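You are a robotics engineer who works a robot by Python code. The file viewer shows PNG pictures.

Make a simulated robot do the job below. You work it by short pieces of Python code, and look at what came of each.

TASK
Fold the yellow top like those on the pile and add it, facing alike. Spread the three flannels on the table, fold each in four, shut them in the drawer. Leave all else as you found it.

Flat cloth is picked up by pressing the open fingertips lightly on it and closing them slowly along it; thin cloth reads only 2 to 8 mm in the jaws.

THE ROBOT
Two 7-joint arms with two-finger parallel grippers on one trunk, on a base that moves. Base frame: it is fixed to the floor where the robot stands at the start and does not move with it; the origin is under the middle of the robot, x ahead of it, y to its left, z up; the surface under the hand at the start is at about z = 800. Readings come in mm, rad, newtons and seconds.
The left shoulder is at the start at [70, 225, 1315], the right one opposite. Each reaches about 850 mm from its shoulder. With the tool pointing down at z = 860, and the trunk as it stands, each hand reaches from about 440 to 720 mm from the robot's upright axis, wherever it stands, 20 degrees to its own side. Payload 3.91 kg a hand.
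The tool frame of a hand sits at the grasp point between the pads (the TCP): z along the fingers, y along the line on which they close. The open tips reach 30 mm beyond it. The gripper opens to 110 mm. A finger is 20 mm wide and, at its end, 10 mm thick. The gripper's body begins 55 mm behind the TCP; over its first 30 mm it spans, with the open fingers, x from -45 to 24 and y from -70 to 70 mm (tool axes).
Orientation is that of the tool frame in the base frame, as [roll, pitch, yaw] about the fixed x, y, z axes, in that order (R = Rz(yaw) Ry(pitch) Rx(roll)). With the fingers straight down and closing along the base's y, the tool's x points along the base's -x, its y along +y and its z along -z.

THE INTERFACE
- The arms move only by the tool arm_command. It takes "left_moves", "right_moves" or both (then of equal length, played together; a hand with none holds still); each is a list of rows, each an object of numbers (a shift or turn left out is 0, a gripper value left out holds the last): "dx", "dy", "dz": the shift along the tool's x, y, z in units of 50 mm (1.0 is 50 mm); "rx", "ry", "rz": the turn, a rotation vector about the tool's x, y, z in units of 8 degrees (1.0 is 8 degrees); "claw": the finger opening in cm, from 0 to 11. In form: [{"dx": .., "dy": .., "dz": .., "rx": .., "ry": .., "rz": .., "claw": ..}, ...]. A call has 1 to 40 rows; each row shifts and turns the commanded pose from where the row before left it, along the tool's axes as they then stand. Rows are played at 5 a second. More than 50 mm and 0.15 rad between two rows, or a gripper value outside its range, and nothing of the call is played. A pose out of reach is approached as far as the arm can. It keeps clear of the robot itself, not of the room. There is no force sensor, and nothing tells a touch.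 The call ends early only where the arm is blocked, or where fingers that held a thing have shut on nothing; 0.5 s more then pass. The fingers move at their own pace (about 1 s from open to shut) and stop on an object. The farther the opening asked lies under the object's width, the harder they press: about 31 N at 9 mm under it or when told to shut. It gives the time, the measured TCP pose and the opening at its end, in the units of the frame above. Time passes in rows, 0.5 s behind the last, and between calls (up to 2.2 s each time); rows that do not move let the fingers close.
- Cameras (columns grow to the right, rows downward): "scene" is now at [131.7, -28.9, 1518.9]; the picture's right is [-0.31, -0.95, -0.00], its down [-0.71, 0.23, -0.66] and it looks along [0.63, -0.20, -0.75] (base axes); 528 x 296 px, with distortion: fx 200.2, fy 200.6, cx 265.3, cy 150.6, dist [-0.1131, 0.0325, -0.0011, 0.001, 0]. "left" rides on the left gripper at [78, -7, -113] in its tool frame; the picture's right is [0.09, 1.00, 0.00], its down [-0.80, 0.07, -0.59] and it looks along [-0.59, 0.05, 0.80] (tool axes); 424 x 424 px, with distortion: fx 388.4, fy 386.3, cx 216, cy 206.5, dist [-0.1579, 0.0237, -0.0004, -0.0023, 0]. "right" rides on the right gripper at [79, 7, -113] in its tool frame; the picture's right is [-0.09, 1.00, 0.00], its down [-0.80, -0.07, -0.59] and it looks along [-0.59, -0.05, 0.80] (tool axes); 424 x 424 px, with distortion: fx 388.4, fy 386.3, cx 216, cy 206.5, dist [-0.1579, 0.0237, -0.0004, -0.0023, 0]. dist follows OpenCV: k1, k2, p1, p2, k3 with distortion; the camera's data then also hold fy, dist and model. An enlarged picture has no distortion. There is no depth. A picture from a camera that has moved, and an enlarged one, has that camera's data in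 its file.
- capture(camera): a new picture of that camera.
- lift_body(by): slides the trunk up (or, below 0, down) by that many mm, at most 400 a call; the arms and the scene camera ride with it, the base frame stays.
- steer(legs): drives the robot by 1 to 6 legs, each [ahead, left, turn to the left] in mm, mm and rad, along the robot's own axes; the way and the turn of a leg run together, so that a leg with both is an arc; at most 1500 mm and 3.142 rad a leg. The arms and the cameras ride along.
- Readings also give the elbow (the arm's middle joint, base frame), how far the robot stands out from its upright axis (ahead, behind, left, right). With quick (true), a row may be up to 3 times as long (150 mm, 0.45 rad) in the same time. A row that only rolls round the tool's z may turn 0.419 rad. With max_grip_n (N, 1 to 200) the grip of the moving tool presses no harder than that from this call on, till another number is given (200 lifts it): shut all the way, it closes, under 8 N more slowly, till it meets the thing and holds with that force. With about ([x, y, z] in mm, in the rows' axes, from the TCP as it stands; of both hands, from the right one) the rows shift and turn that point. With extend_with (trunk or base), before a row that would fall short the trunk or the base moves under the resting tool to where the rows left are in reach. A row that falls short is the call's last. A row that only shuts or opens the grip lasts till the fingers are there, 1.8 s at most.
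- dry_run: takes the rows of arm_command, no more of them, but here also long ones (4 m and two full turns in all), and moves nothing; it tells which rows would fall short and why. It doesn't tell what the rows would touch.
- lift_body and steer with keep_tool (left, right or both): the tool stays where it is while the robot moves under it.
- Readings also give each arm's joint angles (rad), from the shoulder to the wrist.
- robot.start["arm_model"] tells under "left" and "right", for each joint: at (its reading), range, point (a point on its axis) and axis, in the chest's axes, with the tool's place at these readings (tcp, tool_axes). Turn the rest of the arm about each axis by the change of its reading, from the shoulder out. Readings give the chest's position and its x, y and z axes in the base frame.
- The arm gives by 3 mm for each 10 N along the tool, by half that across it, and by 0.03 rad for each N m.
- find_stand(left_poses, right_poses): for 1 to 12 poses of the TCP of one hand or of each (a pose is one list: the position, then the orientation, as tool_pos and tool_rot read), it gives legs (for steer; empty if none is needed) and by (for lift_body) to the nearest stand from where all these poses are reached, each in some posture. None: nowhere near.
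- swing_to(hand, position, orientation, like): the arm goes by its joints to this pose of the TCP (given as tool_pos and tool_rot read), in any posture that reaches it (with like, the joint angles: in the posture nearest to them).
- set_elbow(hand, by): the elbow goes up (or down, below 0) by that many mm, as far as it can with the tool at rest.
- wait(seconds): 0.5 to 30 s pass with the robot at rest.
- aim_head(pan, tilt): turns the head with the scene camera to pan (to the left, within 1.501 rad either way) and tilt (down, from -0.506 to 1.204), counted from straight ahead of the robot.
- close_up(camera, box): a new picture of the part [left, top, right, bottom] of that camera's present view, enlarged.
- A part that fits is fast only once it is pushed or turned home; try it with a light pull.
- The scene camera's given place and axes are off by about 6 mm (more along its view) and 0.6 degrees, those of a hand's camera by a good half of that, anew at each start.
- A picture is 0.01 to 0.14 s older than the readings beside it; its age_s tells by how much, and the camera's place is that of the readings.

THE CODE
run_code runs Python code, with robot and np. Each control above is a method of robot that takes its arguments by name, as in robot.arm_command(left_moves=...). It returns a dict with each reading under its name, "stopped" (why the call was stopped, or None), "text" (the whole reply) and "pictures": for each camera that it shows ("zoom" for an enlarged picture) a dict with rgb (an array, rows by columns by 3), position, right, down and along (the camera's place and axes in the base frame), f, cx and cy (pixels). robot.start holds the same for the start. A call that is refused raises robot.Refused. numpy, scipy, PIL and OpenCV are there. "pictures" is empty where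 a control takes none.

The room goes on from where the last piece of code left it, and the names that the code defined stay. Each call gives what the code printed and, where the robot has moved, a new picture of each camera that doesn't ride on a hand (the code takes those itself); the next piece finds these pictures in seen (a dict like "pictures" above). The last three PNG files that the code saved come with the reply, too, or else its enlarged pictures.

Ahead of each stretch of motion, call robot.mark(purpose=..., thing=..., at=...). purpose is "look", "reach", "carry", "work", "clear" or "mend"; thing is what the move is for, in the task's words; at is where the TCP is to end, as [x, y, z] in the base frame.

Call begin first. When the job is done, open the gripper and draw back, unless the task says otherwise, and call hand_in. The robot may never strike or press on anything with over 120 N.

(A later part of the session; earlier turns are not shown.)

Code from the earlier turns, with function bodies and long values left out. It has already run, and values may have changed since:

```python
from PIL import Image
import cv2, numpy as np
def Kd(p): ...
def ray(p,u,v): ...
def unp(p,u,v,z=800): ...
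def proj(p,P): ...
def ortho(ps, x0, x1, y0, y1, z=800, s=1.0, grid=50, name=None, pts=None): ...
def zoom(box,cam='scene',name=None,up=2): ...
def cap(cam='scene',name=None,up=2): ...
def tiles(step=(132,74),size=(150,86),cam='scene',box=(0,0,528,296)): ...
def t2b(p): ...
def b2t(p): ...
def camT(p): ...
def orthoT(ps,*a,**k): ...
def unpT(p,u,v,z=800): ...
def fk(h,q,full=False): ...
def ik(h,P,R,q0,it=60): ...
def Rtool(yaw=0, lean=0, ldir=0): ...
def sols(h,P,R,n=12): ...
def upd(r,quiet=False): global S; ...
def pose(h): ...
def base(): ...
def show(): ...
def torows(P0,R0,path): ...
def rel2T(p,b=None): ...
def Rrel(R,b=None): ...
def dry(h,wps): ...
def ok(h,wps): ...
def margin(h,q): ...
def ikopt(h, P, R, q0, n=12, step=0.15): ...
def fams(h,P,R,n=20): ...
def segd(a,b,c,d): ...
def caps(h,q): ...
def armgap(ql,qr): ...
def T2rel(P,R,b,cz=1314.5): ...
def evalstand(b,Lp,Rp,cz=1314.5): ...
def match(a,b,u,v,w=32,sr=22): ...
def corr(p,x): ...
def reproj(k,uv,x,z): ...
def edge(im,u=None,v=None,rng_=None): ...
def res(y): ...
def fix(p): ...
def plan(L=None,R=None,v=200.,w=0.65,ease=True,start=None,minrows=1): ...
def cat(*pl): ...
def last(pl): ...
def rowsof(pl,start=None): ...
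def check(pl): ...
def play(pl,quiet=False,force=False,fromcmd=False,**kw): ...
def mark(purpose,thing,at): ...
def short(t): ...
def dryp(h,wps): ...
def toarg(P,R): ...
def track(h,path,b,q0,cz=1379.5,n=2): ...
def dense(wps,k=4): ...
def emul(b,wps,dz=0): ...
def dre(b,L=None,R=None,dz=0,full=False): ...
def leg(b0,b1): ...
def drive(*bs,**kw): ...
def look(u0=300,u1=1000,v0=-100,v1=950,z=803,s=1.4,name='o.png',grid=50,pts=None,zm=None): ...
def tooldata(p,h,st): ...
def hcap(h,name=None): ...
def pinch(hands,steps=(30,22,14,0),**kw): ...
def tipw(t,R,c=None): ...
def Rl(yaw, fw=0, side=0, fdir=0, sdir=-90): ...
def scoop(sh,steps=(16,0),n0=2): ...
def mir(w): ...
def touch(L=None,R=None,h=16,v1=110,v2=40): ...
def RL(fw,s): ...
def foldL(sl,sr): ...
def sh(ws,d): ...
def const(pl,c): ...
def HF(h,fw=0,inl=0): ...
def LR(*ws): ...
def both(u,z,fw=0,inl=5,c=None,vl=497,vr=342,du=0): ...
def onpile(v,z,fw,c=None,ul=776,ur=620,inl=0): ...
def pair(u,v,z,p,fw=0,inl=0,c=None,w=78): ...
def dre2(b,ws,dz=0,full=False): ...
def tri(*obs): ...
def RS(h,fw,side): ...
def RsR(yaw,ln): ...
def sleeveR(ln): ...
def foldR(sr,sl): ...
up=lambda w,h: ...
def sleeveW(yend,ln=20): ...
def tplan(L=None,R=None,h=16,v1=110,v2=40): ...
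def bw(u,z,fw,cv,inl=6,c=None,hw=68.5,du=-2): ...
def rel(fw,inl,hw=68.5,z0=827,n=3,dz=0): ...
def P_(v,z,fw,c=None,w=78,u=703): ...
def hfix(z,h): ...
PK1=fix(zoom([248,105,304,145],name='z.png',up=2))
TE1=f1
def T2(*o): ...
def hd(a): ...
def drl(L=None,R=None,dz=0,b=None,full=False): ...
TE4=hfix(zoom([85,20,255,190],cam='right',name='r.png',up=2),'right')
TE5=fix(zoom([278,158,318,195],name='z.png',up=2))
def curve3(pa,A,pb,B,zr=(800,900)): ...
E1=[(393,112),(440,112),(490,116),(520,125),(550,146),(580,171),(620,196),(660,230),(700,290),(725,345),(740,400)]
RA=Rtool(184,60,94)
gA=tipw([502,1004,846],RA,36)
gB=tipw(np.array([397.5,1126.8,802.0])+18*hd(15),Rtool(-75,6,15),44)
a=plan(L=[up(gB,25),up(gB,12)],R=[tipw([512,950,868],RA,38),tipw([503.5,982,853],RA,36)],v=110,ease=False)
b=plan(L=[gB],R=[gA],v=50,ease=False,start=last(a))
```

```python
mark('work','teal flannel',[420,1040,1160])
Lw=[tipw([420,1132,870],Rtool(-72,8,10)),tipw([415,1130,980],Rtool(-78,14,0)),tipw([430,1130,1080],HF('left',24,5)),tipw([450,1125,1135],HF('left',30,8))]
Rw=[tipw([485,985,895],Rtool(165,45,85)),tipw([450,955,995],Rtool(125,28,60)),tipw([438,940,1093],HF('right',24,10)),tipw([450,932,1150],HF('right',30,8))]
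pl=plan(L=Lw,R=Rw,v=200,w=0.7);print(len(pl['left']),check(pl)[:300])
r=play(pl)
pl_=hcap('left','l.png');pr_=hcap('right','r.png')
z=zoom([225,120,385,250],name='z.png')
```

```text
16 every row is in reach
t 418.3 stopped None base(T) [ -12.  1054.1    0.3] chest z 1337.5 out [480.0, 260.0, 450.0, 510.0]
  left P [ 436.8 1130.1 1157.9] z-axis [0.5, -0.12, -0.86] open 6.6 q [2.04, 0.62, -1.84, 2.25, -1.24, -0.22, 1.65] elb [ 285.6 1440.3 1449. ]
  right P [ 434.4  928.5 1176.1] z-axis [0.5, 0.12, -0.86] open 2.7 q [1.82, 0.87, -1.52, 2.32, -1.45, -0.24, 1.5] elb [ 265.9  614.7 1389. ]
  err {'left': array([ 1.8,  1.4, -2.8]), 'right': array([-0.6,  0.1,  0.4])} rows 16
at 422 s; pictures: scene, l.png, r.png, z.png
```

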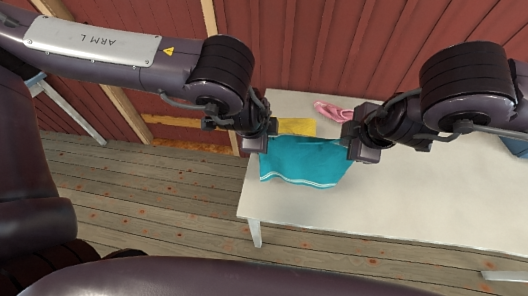

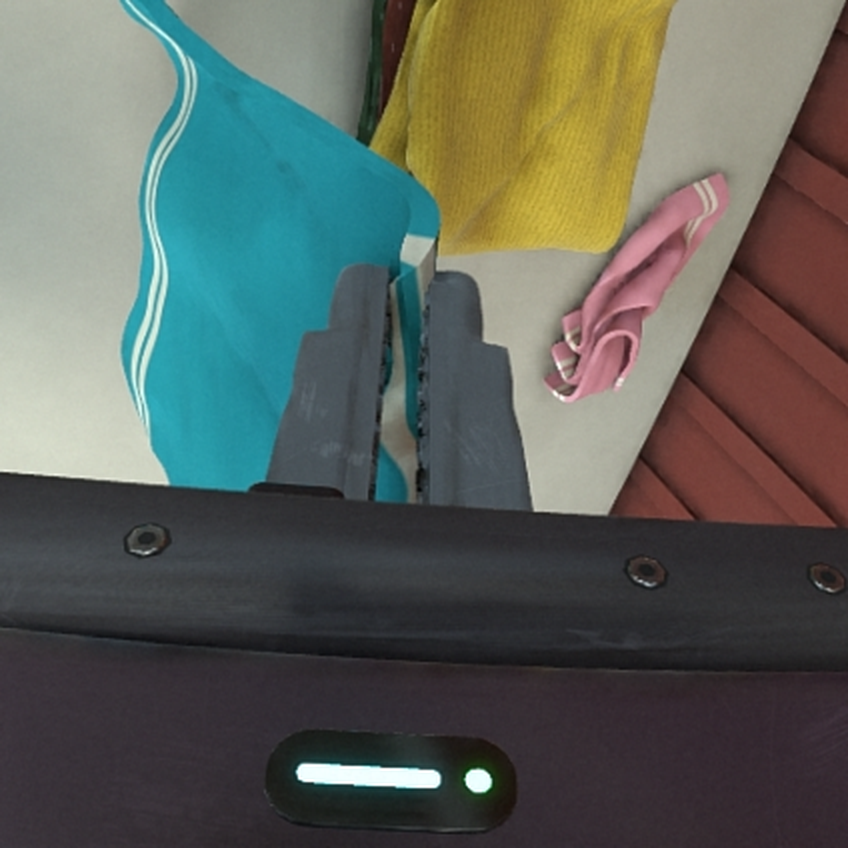

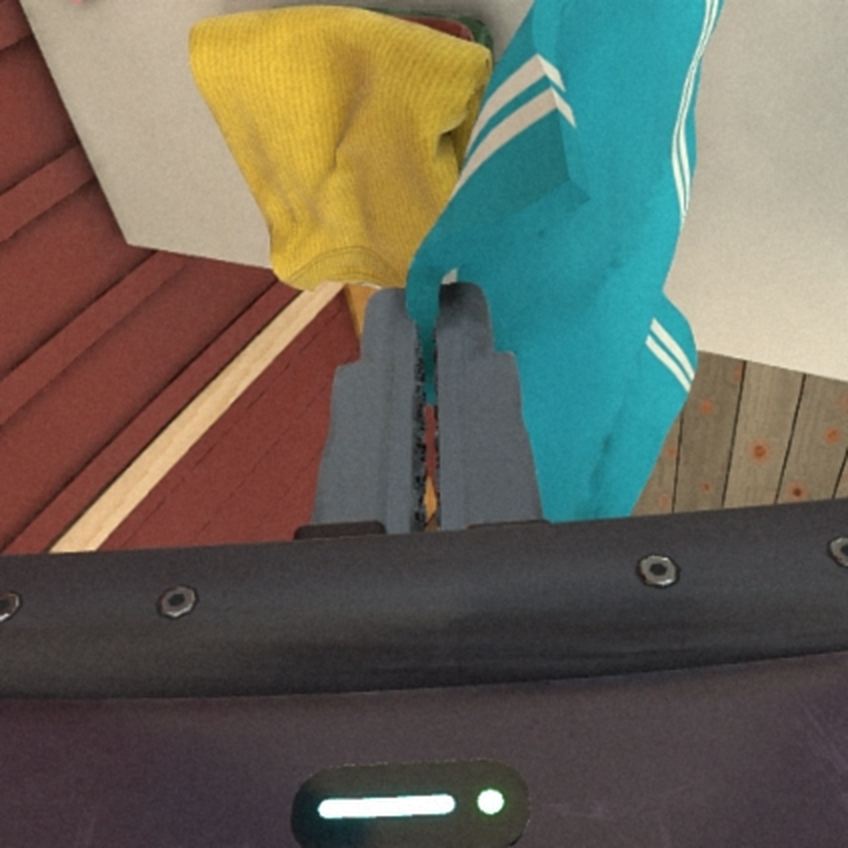

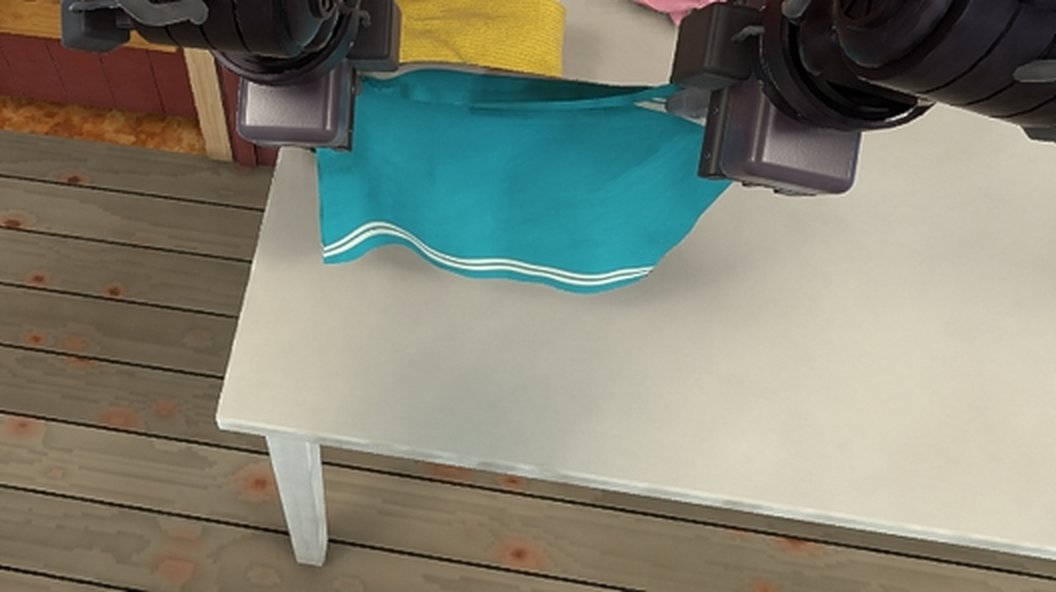

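```python
f=fix(z)
print(T2((f,325,253),(pr_,690,384)))
print([unpT(f,325/2,264/2,zz) for zz in(850,870,890)],[unpT(f,653/2,272/2,zz) for zz in(850,870,890)])
def FH(u,z,fw,vl,vr,c=None,inl=6,dr=(0,0)):
    return tipw([u,vl,z],HF('left',fw,inl),c),tipw([u+dr[0],vr,z+dr[1]],HF('right',fw,inl),c)
B3=[112,790,0]
vl,vr=895,693
ws=[FH(600,1135,30,vl,vr,dr=(0,15)),FH(745,1085,35,vl,vr,dr=(0,15)),FH(690,1010,35,vl,vr,dr=(-5,12)),FH(590,915,38,vl,vr,dr=(-12,8)),FH(500,845,42,vl,vr,dr=(-15,3)),FH(455,818,45,vl,vr,dr=(-17,0)),FH(410,820,42,vl,vr,dr=(-17,0))]
for b_ in([112,790,0],[90,790,0],[70,790,0]): print(dre2(b_,ws))
```

```text
(array([ 440.6, 1140.8,  922.3]), [3.2, 3.2])
[array([ 464.3, 1145.7,  850. ]), array([ 454.2, 1143.6,  870. ]), array([ 444. , 1141.5,  890. ])] [array([500.2, 859.9, 850. ]), array([489. , 866.2, 870. ]), array([477.8, 872.4, 890. ])]
ok (of 18)
ok (of 18)
ok (of 19)
at 422 s; pictures: scene
```

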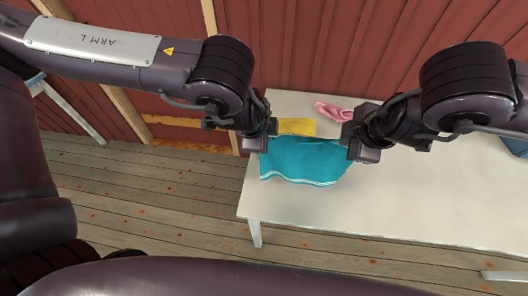

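```python
r=drive([100,800,0])
vl,vr=895,692
Lw=[tipw([640,vl,1125],HF('left',32,6)),tipw([750,vl,1078],HF('left',35,6)),tipw([715,vl,1025],HF('left',33,6)),tipw([610,vl,935],HF('left',26,4)),tipw([515,vl,858],HF('left',16,2)),tipw([458,vl,820],HF('left',8,0))]
Rw=[tipw([640,vr,1144],HF('right',32,6)),tipw([750,vr,1098],HF('right',35,6)),tipw([712,vr,1044],HF('right',35,6)),tipw([600,vr,950],HF('right',38,6)),tipw([497,vr,866],HF('right',42,6)),tipw([436,vr,822],HF('right',45,4))]
r=play(plan(L=Lw,R=Rw,v=190))
pl_=hcap('left','l.png');pr_=hcap('right','r.png')
ps=look(380,800,580,960,806,2.4,zm=100)
```

```text
t 424.4 stopped None base(T) [103.9 792.9   0.2] chest z 1337.6 out [480.0, 260.0, 450.0, 510.0]
  left P [ 552.3  868.7 1157.3] z-axis [0.49, -0.12, -0.86] open 6.6 q [2.04, 0.62, -1.84, 2.25, -1.24, -0.22, 1.65] elb [ 403.3 1180.5 1449. ]
  right P [ 549.2  667.3 1175.7] z-axis [0.5, 0.12, -0.86] open 2.7 q [1.81, 0.87, -1.52, 2.32, -1.45, -0.24, 1.5] elb [ 378.5  354.8 1389. ]
  took 6.1 [[111.4, -254.41, -0.01]]
t 430.1 stopped None base(T) [103.9 792.9   0.3] chest z 1337.2 out [410.0, 260.0, 410.0, 420.0]
  left P [453.  895.9 850.3] z-axis [0.14, -0.0, -0.99] open 6.6 q [1.39, 0.44, -2.2, 1.89, -0.9, -0.5, 1.36] elb [ 444.8 1136.4 1276. ]
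  right P [414.6 691.1 842.8] z-axis [0.71, 0.05, -0.7] open 2.7 q [0.9, 0.44, -2.57, 1.89, 1.41, -1.23, -0.44] elb [ 382.2  453.9 1153. ]
  err {'left': array([-0.8,  0.9,  0.6]), 'right': array([-0.2,  0.6, -0.4])} rows 18
at 430 s; pictures: scene, l.png, r.png, o.png
```

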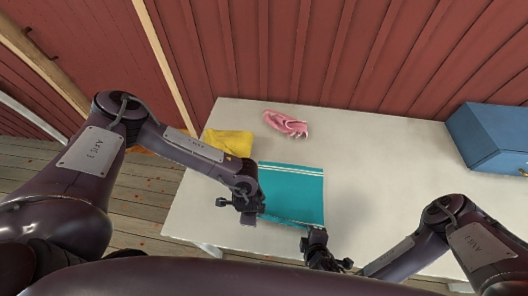

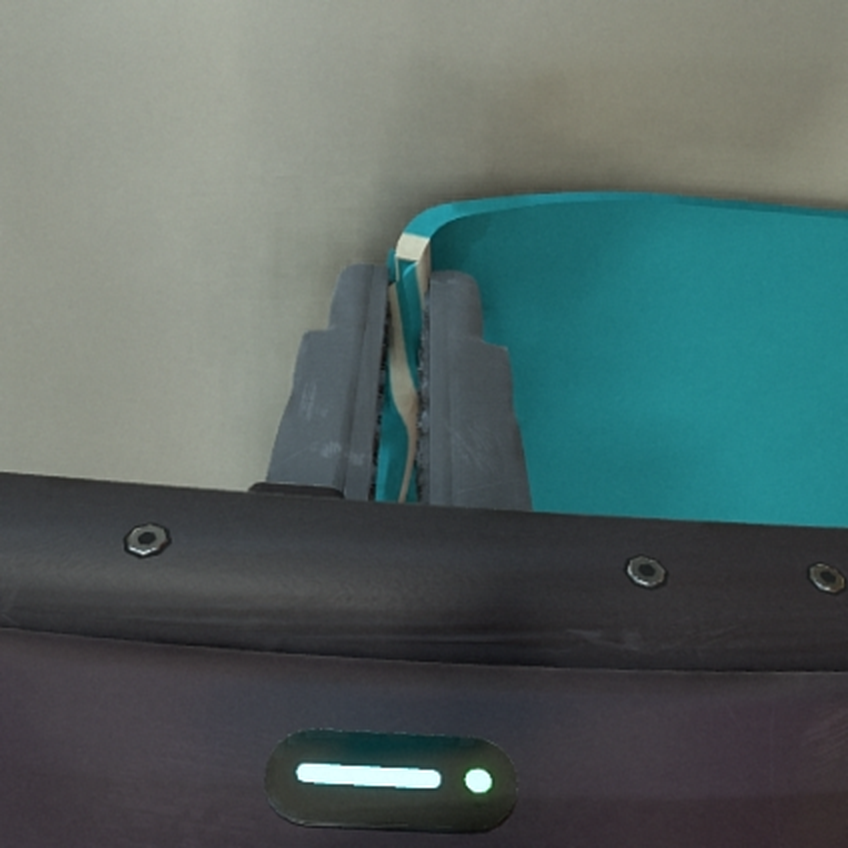

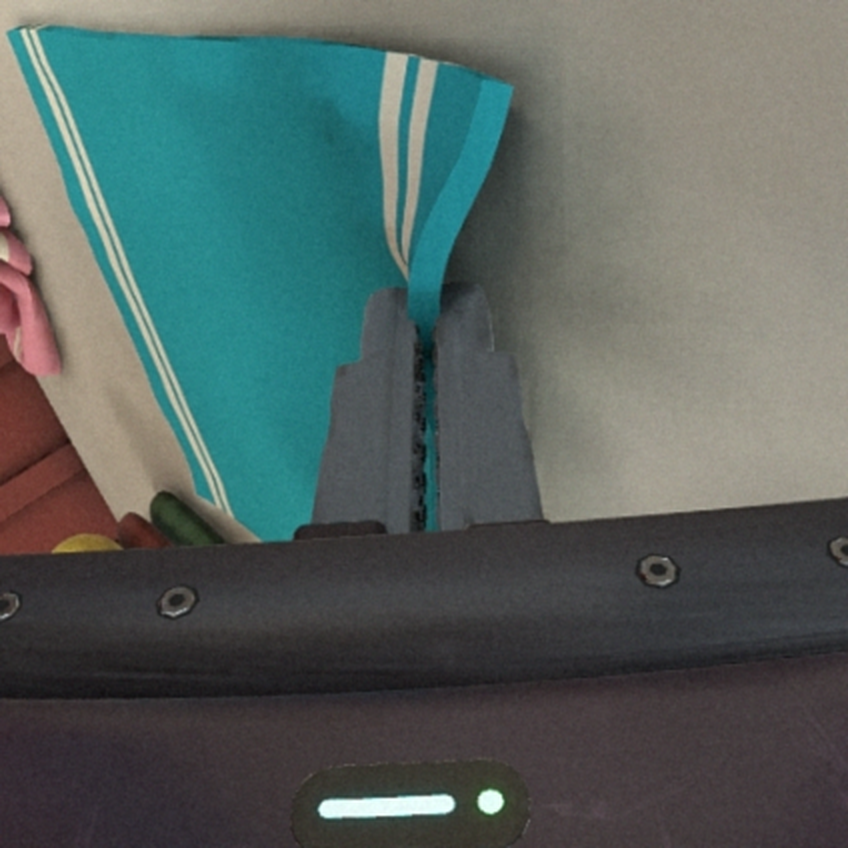

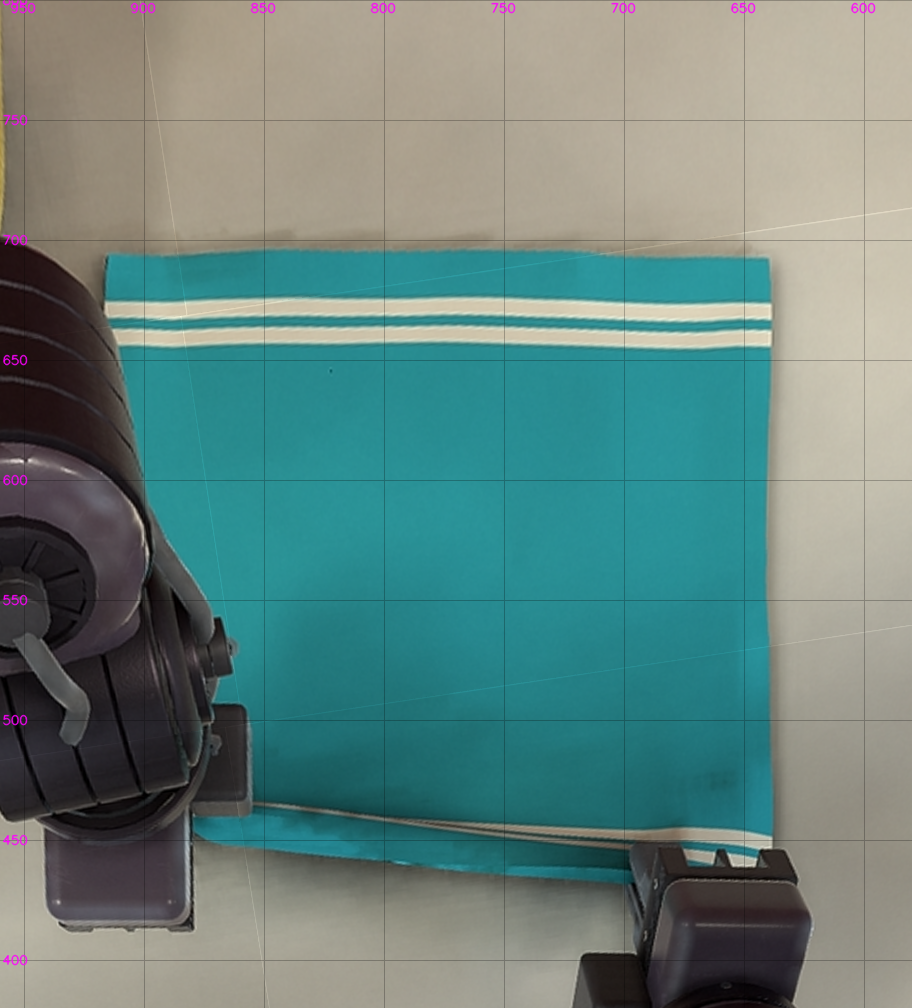

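```python
Lw=[tipw([450,vl,821],HF('left',8,0),30),tipw([434,vl,822],HF('left',8,0),58),tipw([420,vl,832],HF('left',8,0),62),tipw([425,vl,880],HF('left',12,0),55)]
Rw=[tipw([435,vr,822],HF('right',45,4),20),tipw([422,vr,824],HF('right',43,4),24),tipw([405,vr,836],HF('right',38,4),24),tipw([410,vr-5,885],HF('right',28,4),26)]
pl=plan(L=Lw,R=Rw,v=70,ease=False);print(len(pl['left']),check(pl)[:300])
mark('clear','teal flannel',Lw[-1][0])
r=play(pl)
pl_=hcap('left','l.png')
ps=look(380,1080,580,1060,806,1.6,zm=100)
```

```text
7 every row is in reach
t 433.0 stopped None base(T) [103.9 792.9   0.3] chest z 1338.1 out [420.0, 260.0, 420.0, 530.0]
  left P [419.1 895.2 909. ] z-axis [0.21, -0.0, -0.98] open 54.2 q [1.47, 0.47, -2.15, 2.14, -1.07, -0.61, 1.58] elb [ 445.2 1143.7 1300. ]
  right P [396.7 684.5 911. ] z-axis [0.47, 0.06, -0.88] open 26.5 q [0.43, 0.98, -1.62, 2.31, 0.33, -1.25, -0.26] elb [ 251.2  332.9 1172. ]
  err {'left': array([ 0.3,  0.2, -0.3]), 'right': array([ 0.8, -0.7, -0.4])} rows 7
at 433 s; pictures: scene, l.png, o.png
```

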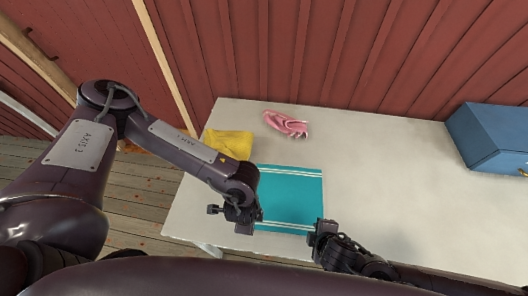

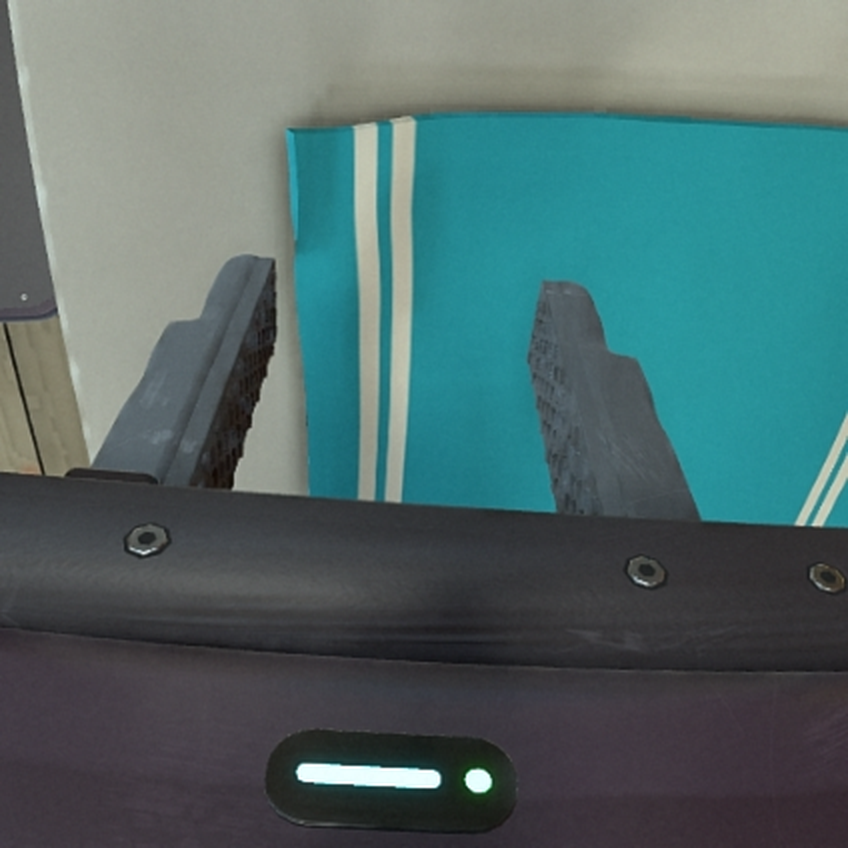

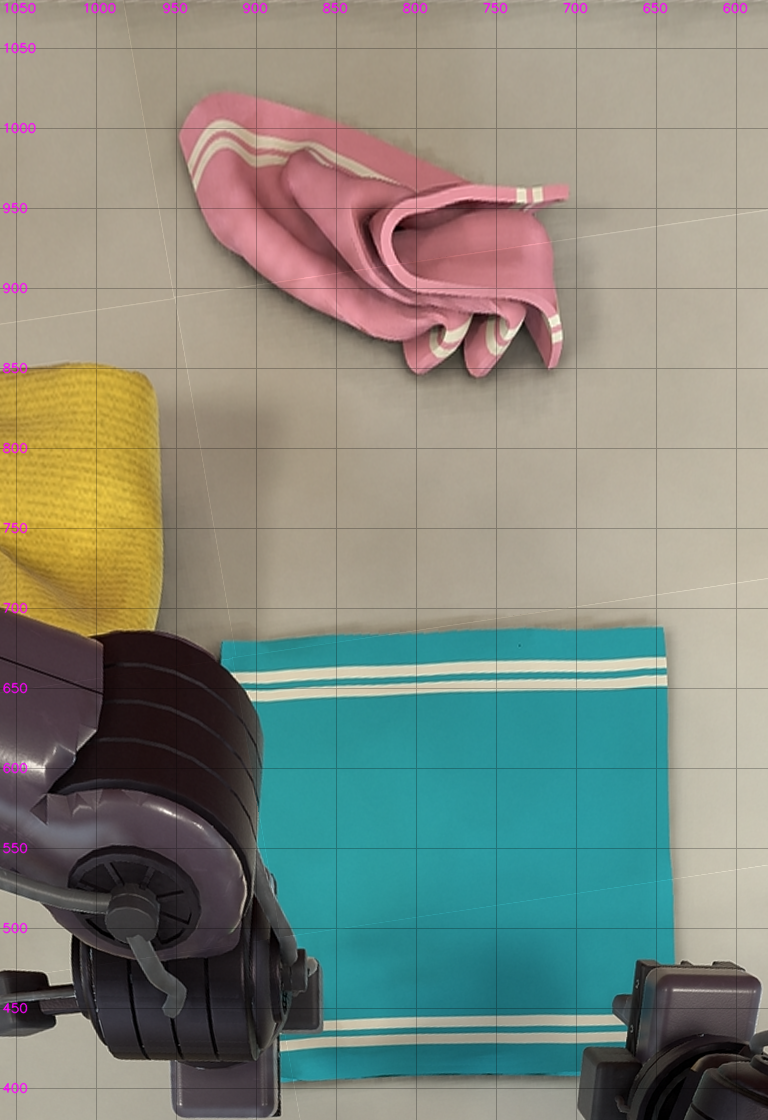

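```python
PK2=fix(zoom([256,104,316,142],name='z.png',up=2))
Image.fromarray(PK1['rgb']).resize((1056,592),Image.LANCZOS).save('l.png')
```

```text
at 433 s; pictures: z.png, l.png
```

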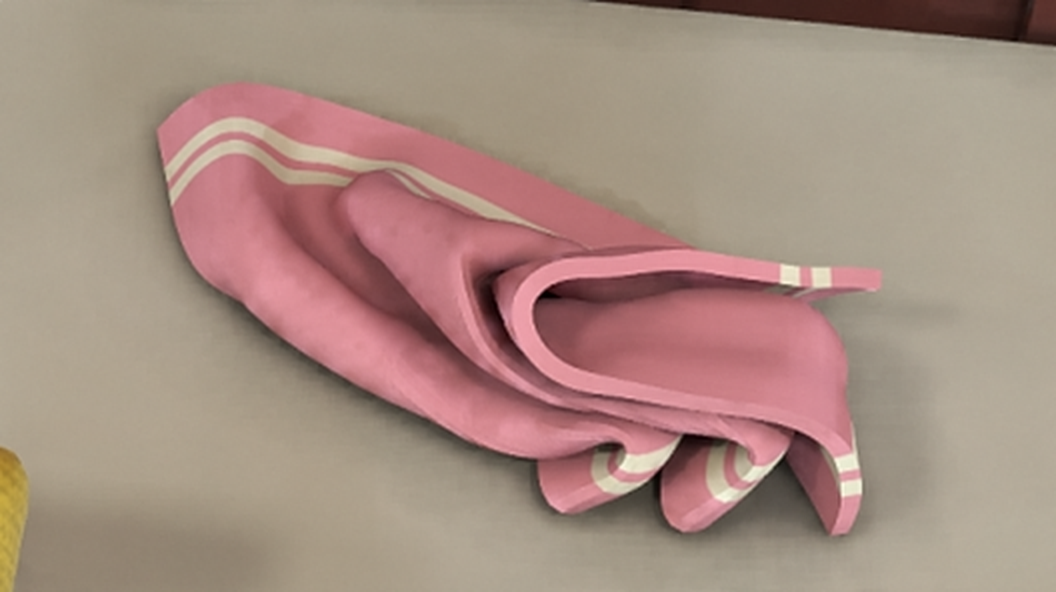

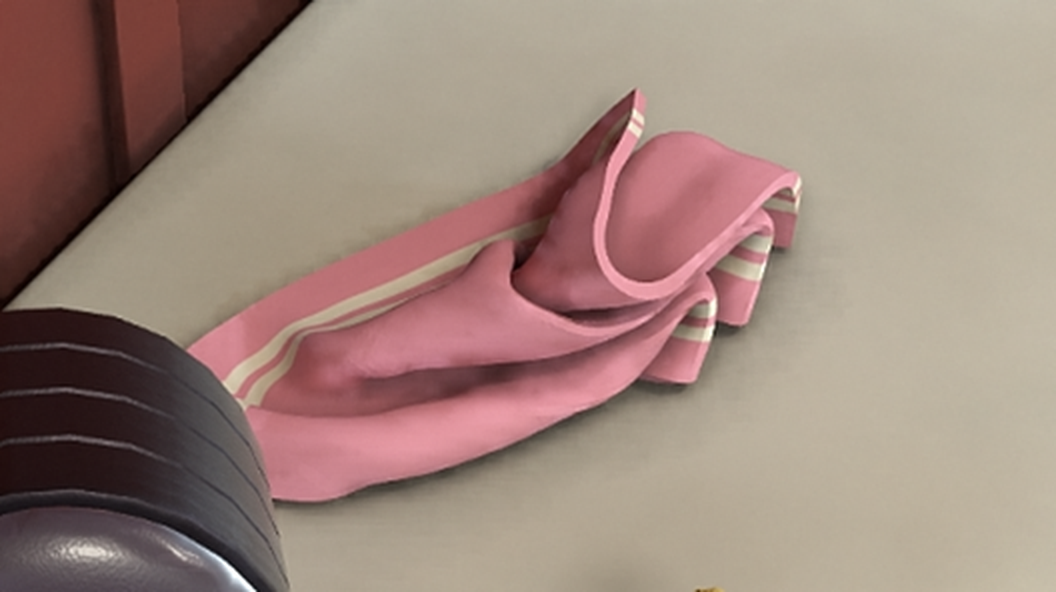

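```python
print('P1',T2((PK1,641,91),(PK2,880,280)))
print('P1 stripe out',T2((PK1,638,116),(PK2,822,277)))
print('P1 stripe in',T2((PK1,634,130),(PK2,790,275)))
print('P2',T2((PK1,790,247),(PK2,838,533)))
print('P2 stripe out',T2((PK1,797,200),(PK2,852,488)))
print('P2 stripe in',T2((PK1,797,186),(PK2,847,463)))
E2=[(880,280),(780,275),(690,262),(600,265),(545,275),(522,305),(530,350),(570,378),(660,397),(760,412),(820,430),(845,455)]
for o in curve3(PK1,[(625,148),(610,185),(600,230),(610,275),(645,291),(690,270),(735,222),(770,188),(790,176)],PK2,E2): print(o)
print('stripe edge below P1',[(unpT(PK1,x/2,y/2,z).round(0).tolist()) for (x,y) in[(600,125),(563,160)] for z in(805,820,835)])
print('left corner',[unpT(PK2,158/2,132/2,z).round(0).tolist() for z in(805,815,825)])
print('zig1',unpT(PK2,688/2,530/2,802),'zig2',unpT(PK2,565/2,512/2,802))
```

```text
P1 (array([926.5, 709.5, 839.2]), [0.1, 0.1])
P1 stripe out (array([917.3, 728.5, 846.4]), [0.4, 0.4])
P1 stripe in (array([913.4, 738.7, 849.5]), [0.6, 0.6])
P2 (array([853.2, 714.9, 801.3]), [1.3, 1.3])
P2 stripe out (array([853.2, 713.8, 824.3]), [0.1, 0.1])
P2 stripe in (array([852.9, 717.2, 835.2]), [0.4, 0.4])
([907.0, 756.0, 857.0], 0.3)
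([899.0, 782.0, 864.0], 0.2)
([888.0, 807.0, 867.0], 0.2)
([903.0, 768.0, 801.0], 0.1)
([868.0, 806.0, 846.0], 0.1)
([857.0, 795.0, 854.0], 0.1)
([856.0, 762.0, 851.0], 0.2)
([864.0, 717.0, 828.0], 0.1)
([850.0, 731.0, 852.0], 0.0)
stripe edge below P1 [[947.0, 702.0, 805.0], [940.0, 716.0, 820.0], [932.0, 730.0, 835.0], [949.0, 728.0, 805.0], [941.0, 741.0, 820.0], [934.0, 755.0, 835.0]]
left corner [[995.0, 948.0, 805.0], [984.0, 946.0, 815.0], [974.0, 944.0, 825.0]]
zig1 [848.6 759.8 802. ] zig2 [850.3 797.7 802. ]
at 433 s; pictures: none, as the robot has not moved
```

```python
def Rax(zd,xd):
    z=np.array(zd,float);z/=np.linalg.norm(z);x=np.array(xd,float);x=x-z*(x@z);x/=np.linalg.norm(x);return np.stack([x,np.cross(z,x),z],1)
def dirv(lean,h): return np.sin(np.radians(lean))*hd(h)+[0,0,-np.cos(np.radians(lean))]
av=np.array([-0.39,0.86,0.31])
for B4,dz in[([200,720,0],-90),([200,700,0],-90),([200,760,0],-90)]:
  for (ln,h),(ll,hl) in[((40,55),(60,-15)),((35,65),(62,-20)),((45,50),(65,-25))]:
    R1=Rax(dirv(ln,h),-av);t1=np.array([926.7,735.2,834.2])
    R2=Rtool(180+hl,ll,hl);t2=np.array([869,715,822.])
    Lw=[tipw(t2-90*R2[:,2]+[0,20,20],R2),tipw(t2-40*R2[:,2],R2),tipw(t2,R2)]
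    Rw=[tipw(t1-90*R1[:,2],R1),tipw(t1-40*R1[:,2],R1),tipw(t1,R1)]
    print(B4,ln,h,ll,hl,drl(Lw,Rw,dz=dz,b=B4))
```

```text
[200, 720, 0] 40 55 60 -15 ok (of 18)
[200, 720, 0] 35 65 62 -20 ok (of 19)
[200, 720, 0] 45 50 65 -25 ok (of 19)
[200, 700, 0] 40 55 60 -15 ok (of 18)
[200, 700, 0] 35 65 62 -20 ok (of 19)
[200, 700, 0] 45 50 65 -25 ok (of 19)
[200, 760, 0] 40 55 60 -15 ok (of 18)
[200, 760, 0] 35 65 62 -20 ok (of 18)
[200, 760, 0] 45 50 65 -25 ok (of 19)
at 433 s; pictures: scene
```

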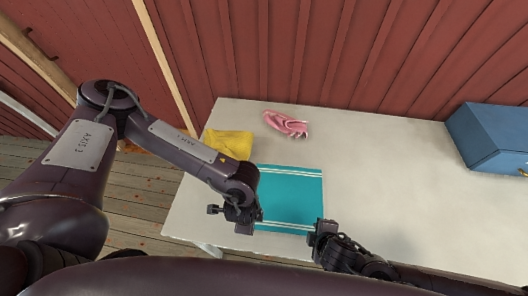

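```python
R1=Rax(dirv(40,55),-av);t1=np.array([926.7,735.2,834.2]);R2=Rtool(165,60,-15);t2=np.array([869,715,822.])
Rn=Rtool(-170,8,10)
a=plan(L=[tipw([480,950,885],Rtool(-135,10,0),40),tipw([540,992,864],Rn,30)],R=[tipw([500,680,950],HF('right',30,8),28),tipw([620,690,985],Rtool(100,34,30),30)],v=200,w=0.73)
b=plan(L=[tipw([592,1004,862],Rn,30)],R=[tipw([690,700,995],Rtool(105,37,45),30)],v=70,start=last(a))
print(check(cat(a,b))[:300])
mark('work','yellow top on the pile',last(b)['left'][0])
r=play(cat(a,b))
pl_=hcap('left','l.png')
z=zoom([185,115,265,175],name='z.png')
```

```text
every row is in reach
t 439.8 stopped None base(T) [103.9 792.9   0.3] chest z 1338.4 out [610.0, 260.0, 480.0, 470.0]
  left P [ 587.5 1003.4  892.4] z-axis [0.14, 0.02, -0.99] open 30.0 q [1.54, 0.66, -2.16, 1.65, -0.9, -0.2, -0.44] elb [ 418.7 1194.2 1320. ]
  right P [ 676.1  687.1 1019.1] z-axis [0.42, 0.43, -0.8] open 29.6 q [0.63, 0.62, -0.6, 1.67, -1.16, -0.55, 0.09] elb [ 337.5  406.2 1146. ]
  err {'left': array([-0.3,  0.2,  0.7]), 'right': array([-1.1, -0.1,  0.1])} rows 19
at 440 s; pictures: scene, l.png, z.png
```

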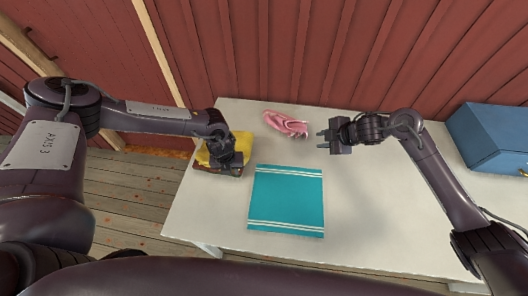

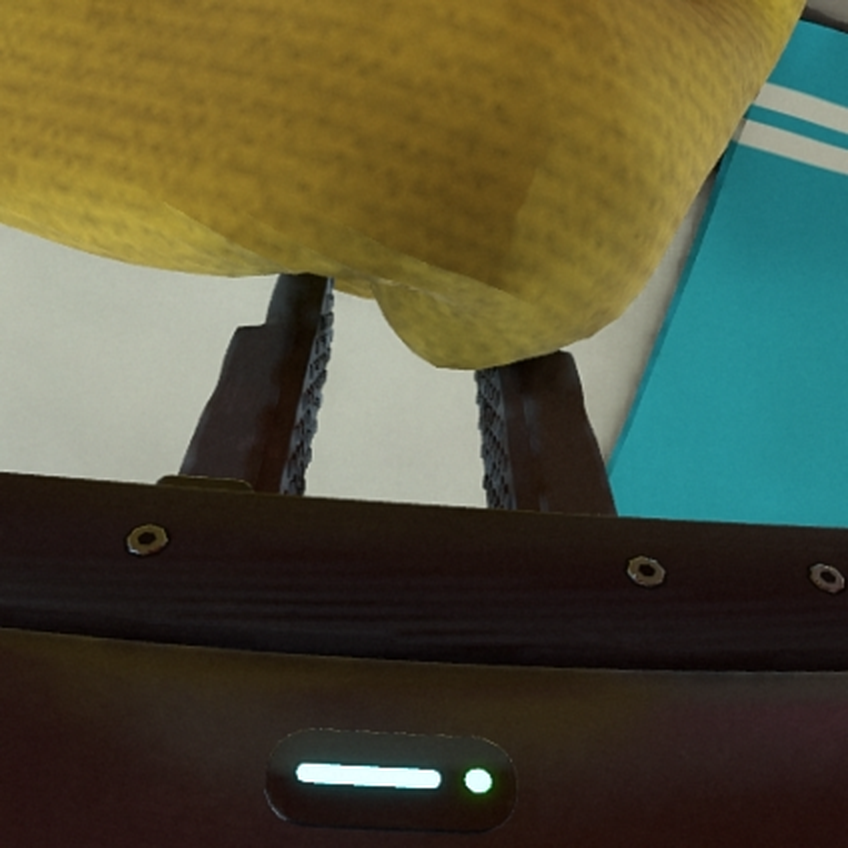

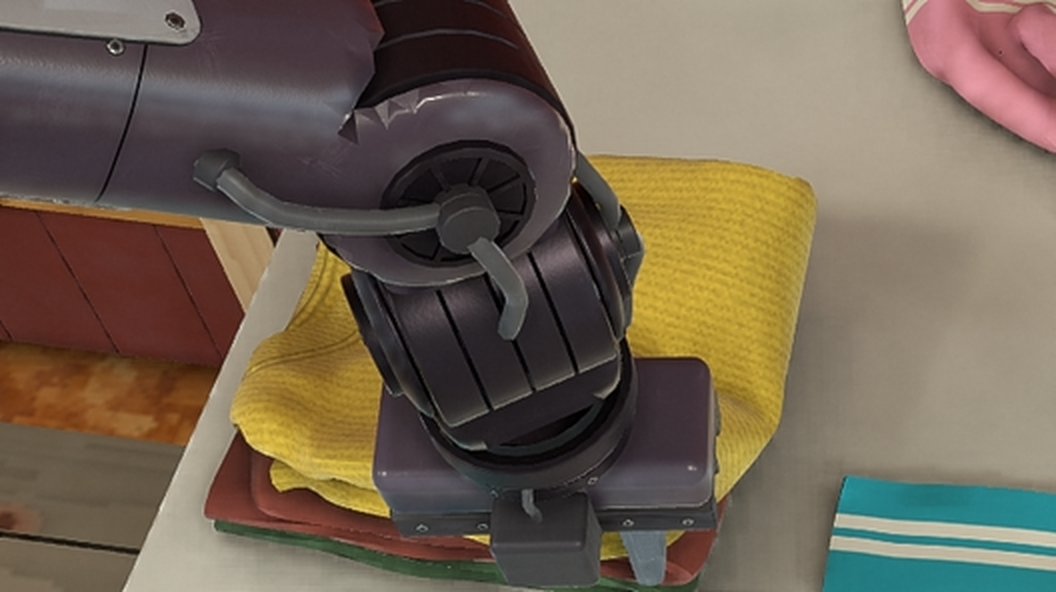

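```python
pl=plan(L=[tipw([562,998,872],Rn,30),tipw([545,960,935],Rtool(-178,25,0),30),tipw([590,885,992],Rtool(-192,52,-12),30)],v=200,w=0.73)
print(check(pl)[:200])
mark('reach','pink flannel',t2)
r=play(pl,quiet=True)
YE3=fix(zoom([190,118,265,172],name='y.png'))
r=drive([198,745,0])
upd(robot.lift_body(by=-85))
pl_=hcap('left','l.png');pr_=hcap('right','r.png')
```

```text
every row is in reach
t 444.0 stopped None base(T) [198.7 748.4  -0.1] chest z 1337.3 out [610.0, 260.0, 470.0, 470.0]
  left P [ 663.1  838.6 1009.9] z-axis [0.77, -0.17, -0.61] open 30.0 q [1.73, 0.65, -2.4, 2.21, -0.22, -1.08, -0.85] elb [ 517.  1143.1 1363. ]
  right P [ 771.1  635.3 1019.5] z-axis [0.43, 0.42, -0.8] open 29.6 q [0.64, 0.62, -0.6, 1.67, -1.17, -0.54, 0.09] elb [ 431.   358.2 1145. ]
  took 1.9 [[93.92, -48.15, -0.01]]
t 445.6 stopped None base(T) [198.6 748.5  -0.1] chest z 1252.8 out [610.0, 260.0, 470.0, 470.0]
  left P [662.2 839.6 925.6] z-axis [0.77, -0.17, -0.61] open 30.0 q [1.73, 0.65, -2.4, 2.21, -0.21, -1.08, -0.86] elb [ 516.8 1144.1 1278. ]
  right P [770.5 635.5 935.8] z-axis [0.43, 0.42, -0.8] open 29.6 q [0.64, 0.62, -0.6, 1.66, -1.17, -0.54, 0.09] elb [ 431.   358.2 1061. ]
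at 446 s; pictures: scene, y.png, l.png, r.png
```

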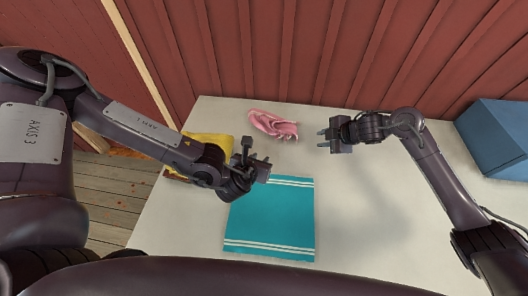

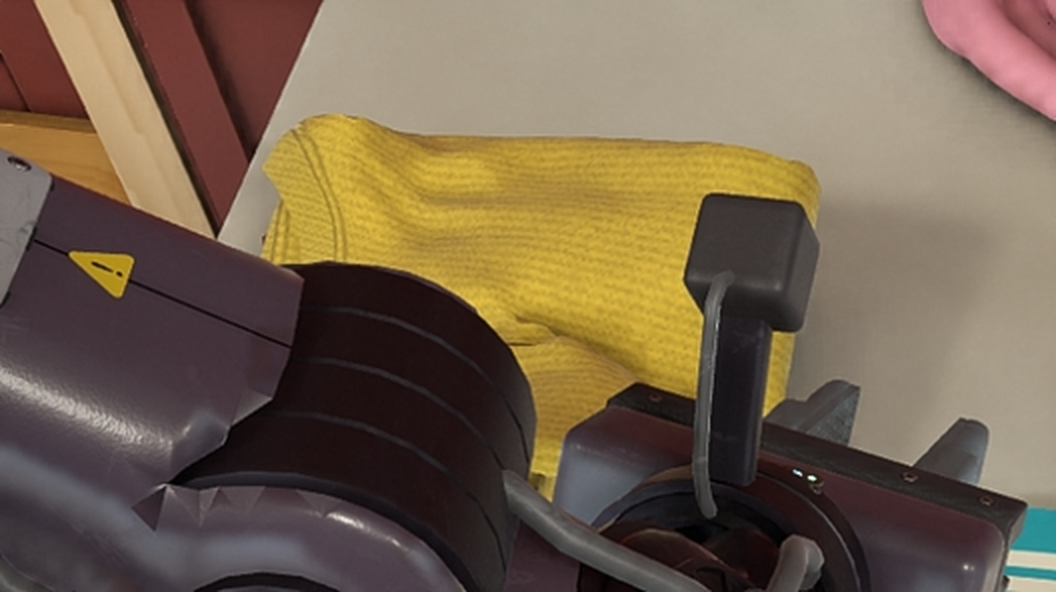

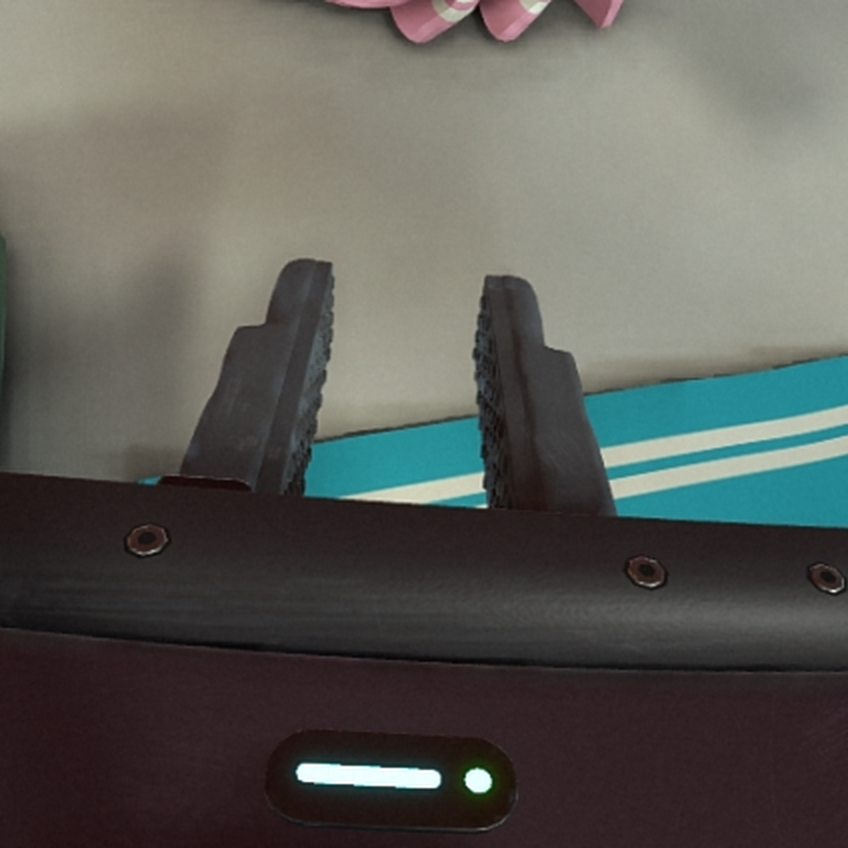

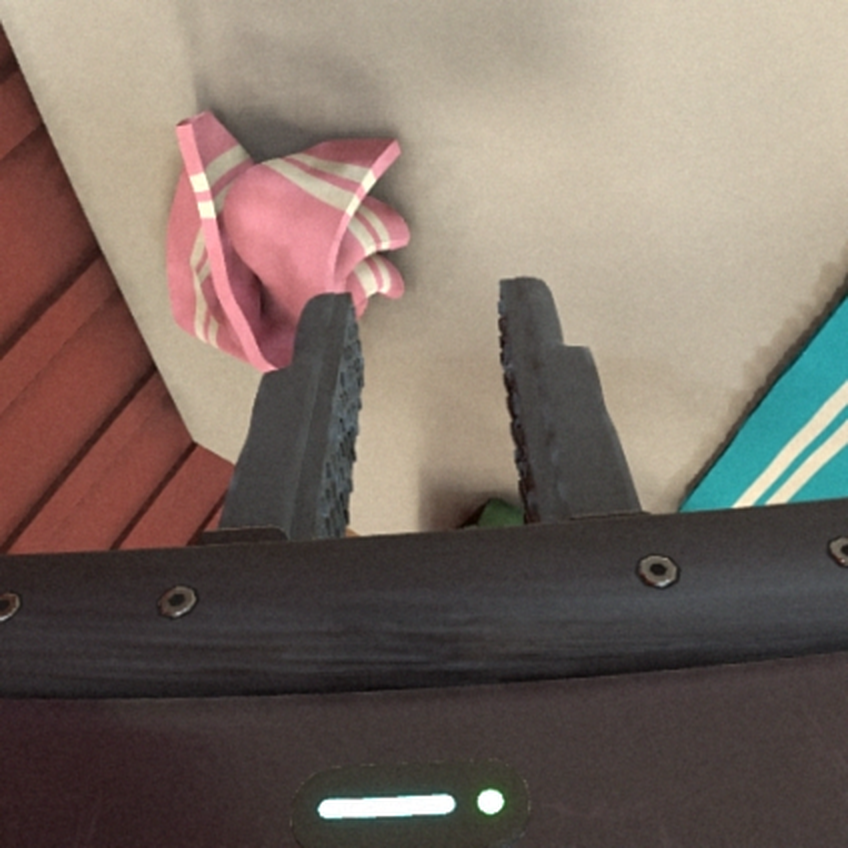

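```python
PK3=hfix(zoom([70,40,220,190],cam='right'),'right')
PK4=fix(zoom([268,112,308,148]))
def overlay(p,grips,name,up_=2,pts=()):
    im=cv2.resize(p['rgb'],None,fx=up_,fy=up_,interpolation=cv2.INTER_CUBIC).copy();c=camT(p)
    def pp(X): return tuple(int(round(a)) for a in (proj(c,np.array(X,float)[None]).reshape(-1,2)[0]+0.5)*up_-0.5)
    for (P,R,cl),col in zip(grips,[(255,255,0),(0,255,255)]):
        t=P+30*R[:,2]
        for s in(-1,1):
            for dz_ in(0,-25):
                q=[t+R@np.array([x,s*(cl/2+y),dz_]) for x,y in[(-10,0),(10,0),(10,10),(-10,10)]]
                for i in range(4): cv2.line(im,pp(q[i]),pp(q[(i+1)%4]),col if dz_==0 else tuple(k//2 for k in col),2 if dz_==0 else 1)
            for x in(-10,10): cv2.line(im,pp(t+R@np.array([x,s*cl/2,0])),pp(t+R@np.array([x,s*cl/2,-25])),col,1)
    for X in pts: cv2.circle(im,pp(X),4,(0,255,0),-1)
    Image.fromarray(im).save(name)
import cv2
R1=Rax(dirv(32,60),-av);t1=np.array([926.5,709.5,839.2])+15*av+15*R1[:,2]
g1=tipw(t1,R1,22);g2=tipw([868,714,820],R2,22)
pts=[(926.5,709.5,839.2),(917.3,728.5,846.4),(913.4,738.7,849.5),(853.2,714.9,801.3),(853.2,713.8,824.3),(852.9,717.2,835.2)]
overlay(PK3,[g1,g2],'r.png',pts=pts);overlay(PK4,[g1,g2],'z.png',pts=pts);overlay(PK1,[g1,g2],'l.png',pts=pts);print(t1)
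```

```text
[924.6 729.3 831.1]
at 446 s; pictures: r.png, z.png, l.png
```

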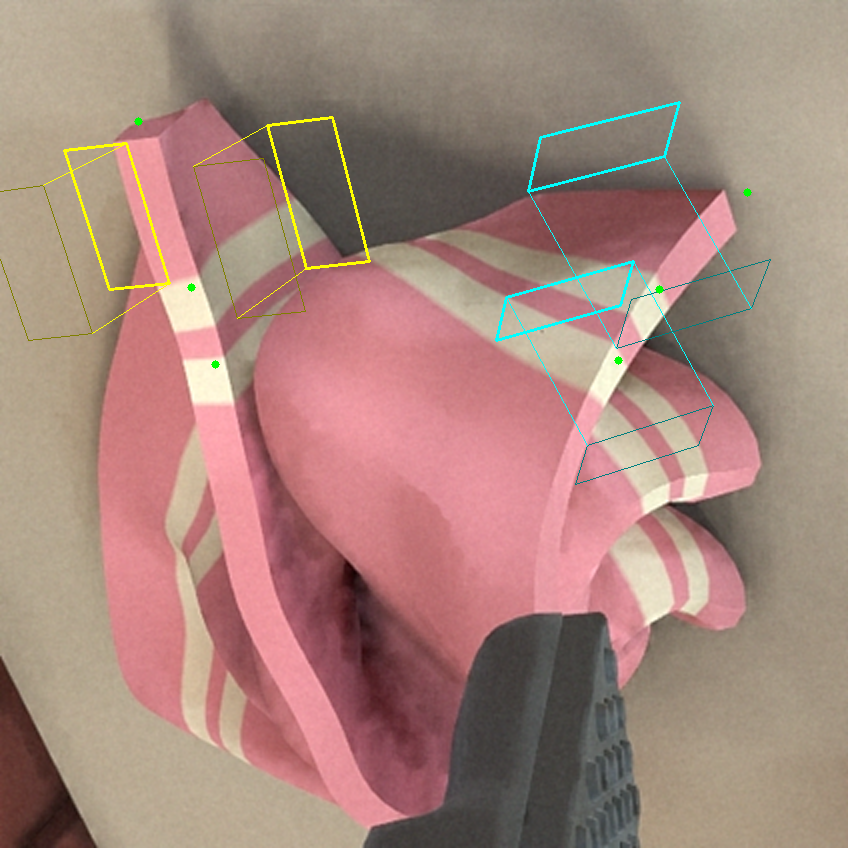

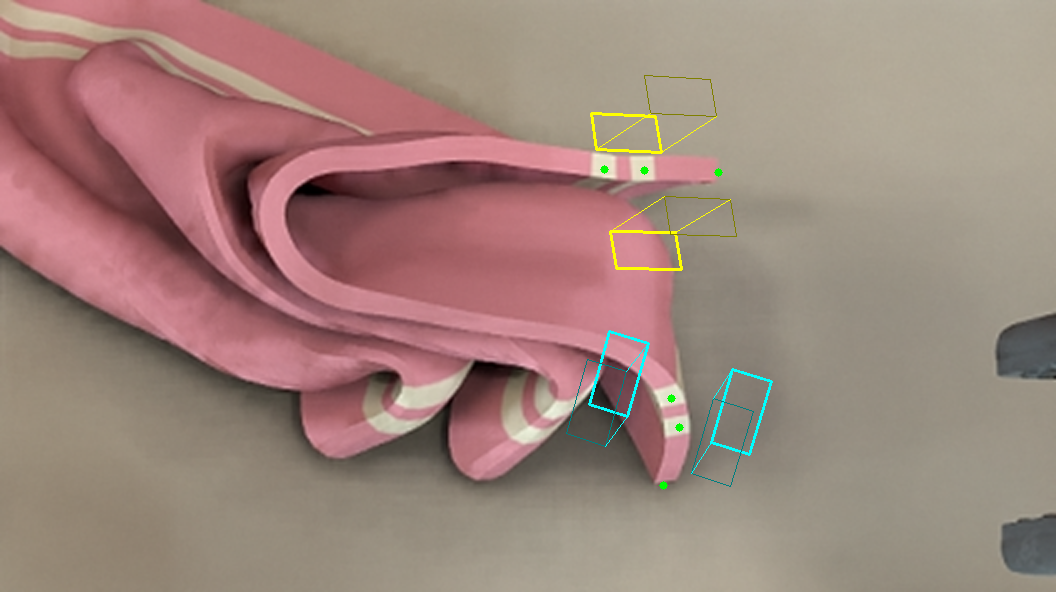

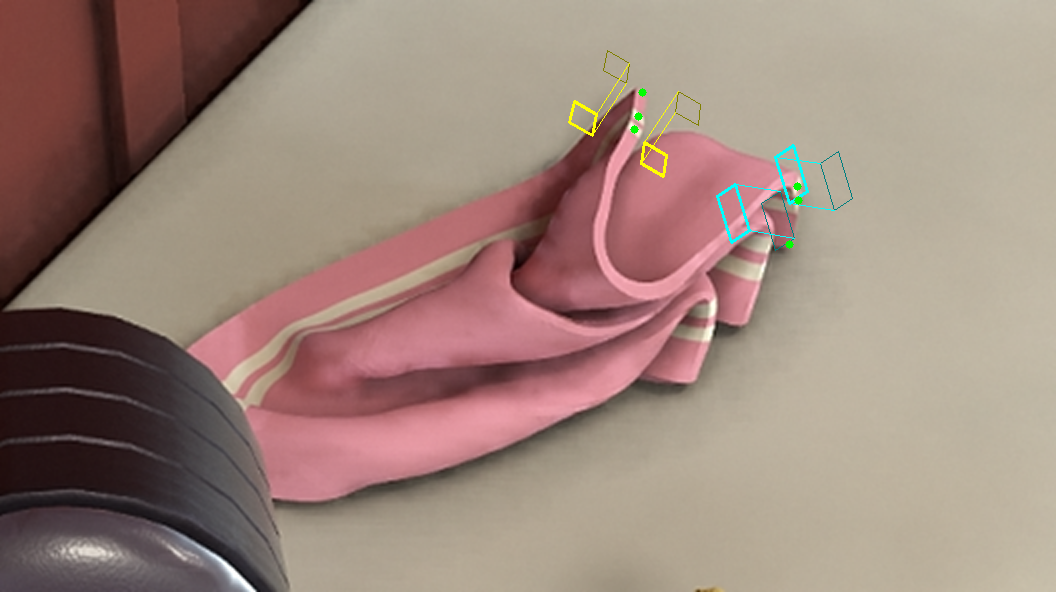

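```python
t1=np.array([927.5,709.5,839.2])+13*av+16*R1[:,2];R2=Rtool(160,62,-20)
g1=tipw(t1,R1,19);g2=tipw([868,713,819],R2,22)
def hullpts(w):
    P,R,c=w;g=np.mgrid[0:1:6j,0:1:10j,0:1:5j].reshape(3,-1).T
    B=[np.array([-45,-70,-125])+g*[69,140,70],np.array([-10,-c/2-22,-55])+g*[20,c+44,60],np.array([-10,-c/2-10,0])+g*[20,c+20,30],np.array([55,-25,-135])+g*[45,50,45],np.array([-50,-50,-240])+g*[100,100,115]]
    return P+np.vstack(B)@R.T
from scipy.spatial import cKDTree
def gap(a,b): return cKDTree(hullpts(a)).query(hullpts(b))[0].min()
print('gap',gap(g1,g2),'low',hullpts(g2)[:,2].min(),hullpts(g1)[:,2].min())
def back(w,d,c=None): return (w[0]-d*w[1][:,2],w[1],w[2] if c is None else c)
a=plan(L=[back(g2,75),back(g2,28)],R=[back(g1,75),back(g1,28)],v=170,ease=False)
b=plan(L=[g2],R=[g1],v=55,ease=False,start=last(a))
print(min(gap(x,y) for x,y in zip(cat(a,b)['left'],cat(a,b)['right'])),check(cat(a,b))[:300])
```

```text
gap 18.78799178864594 low 810.1705240714108 818.3124554377054
18.78799178864594 every row is in reach
at 446 s; pictures: scene
```

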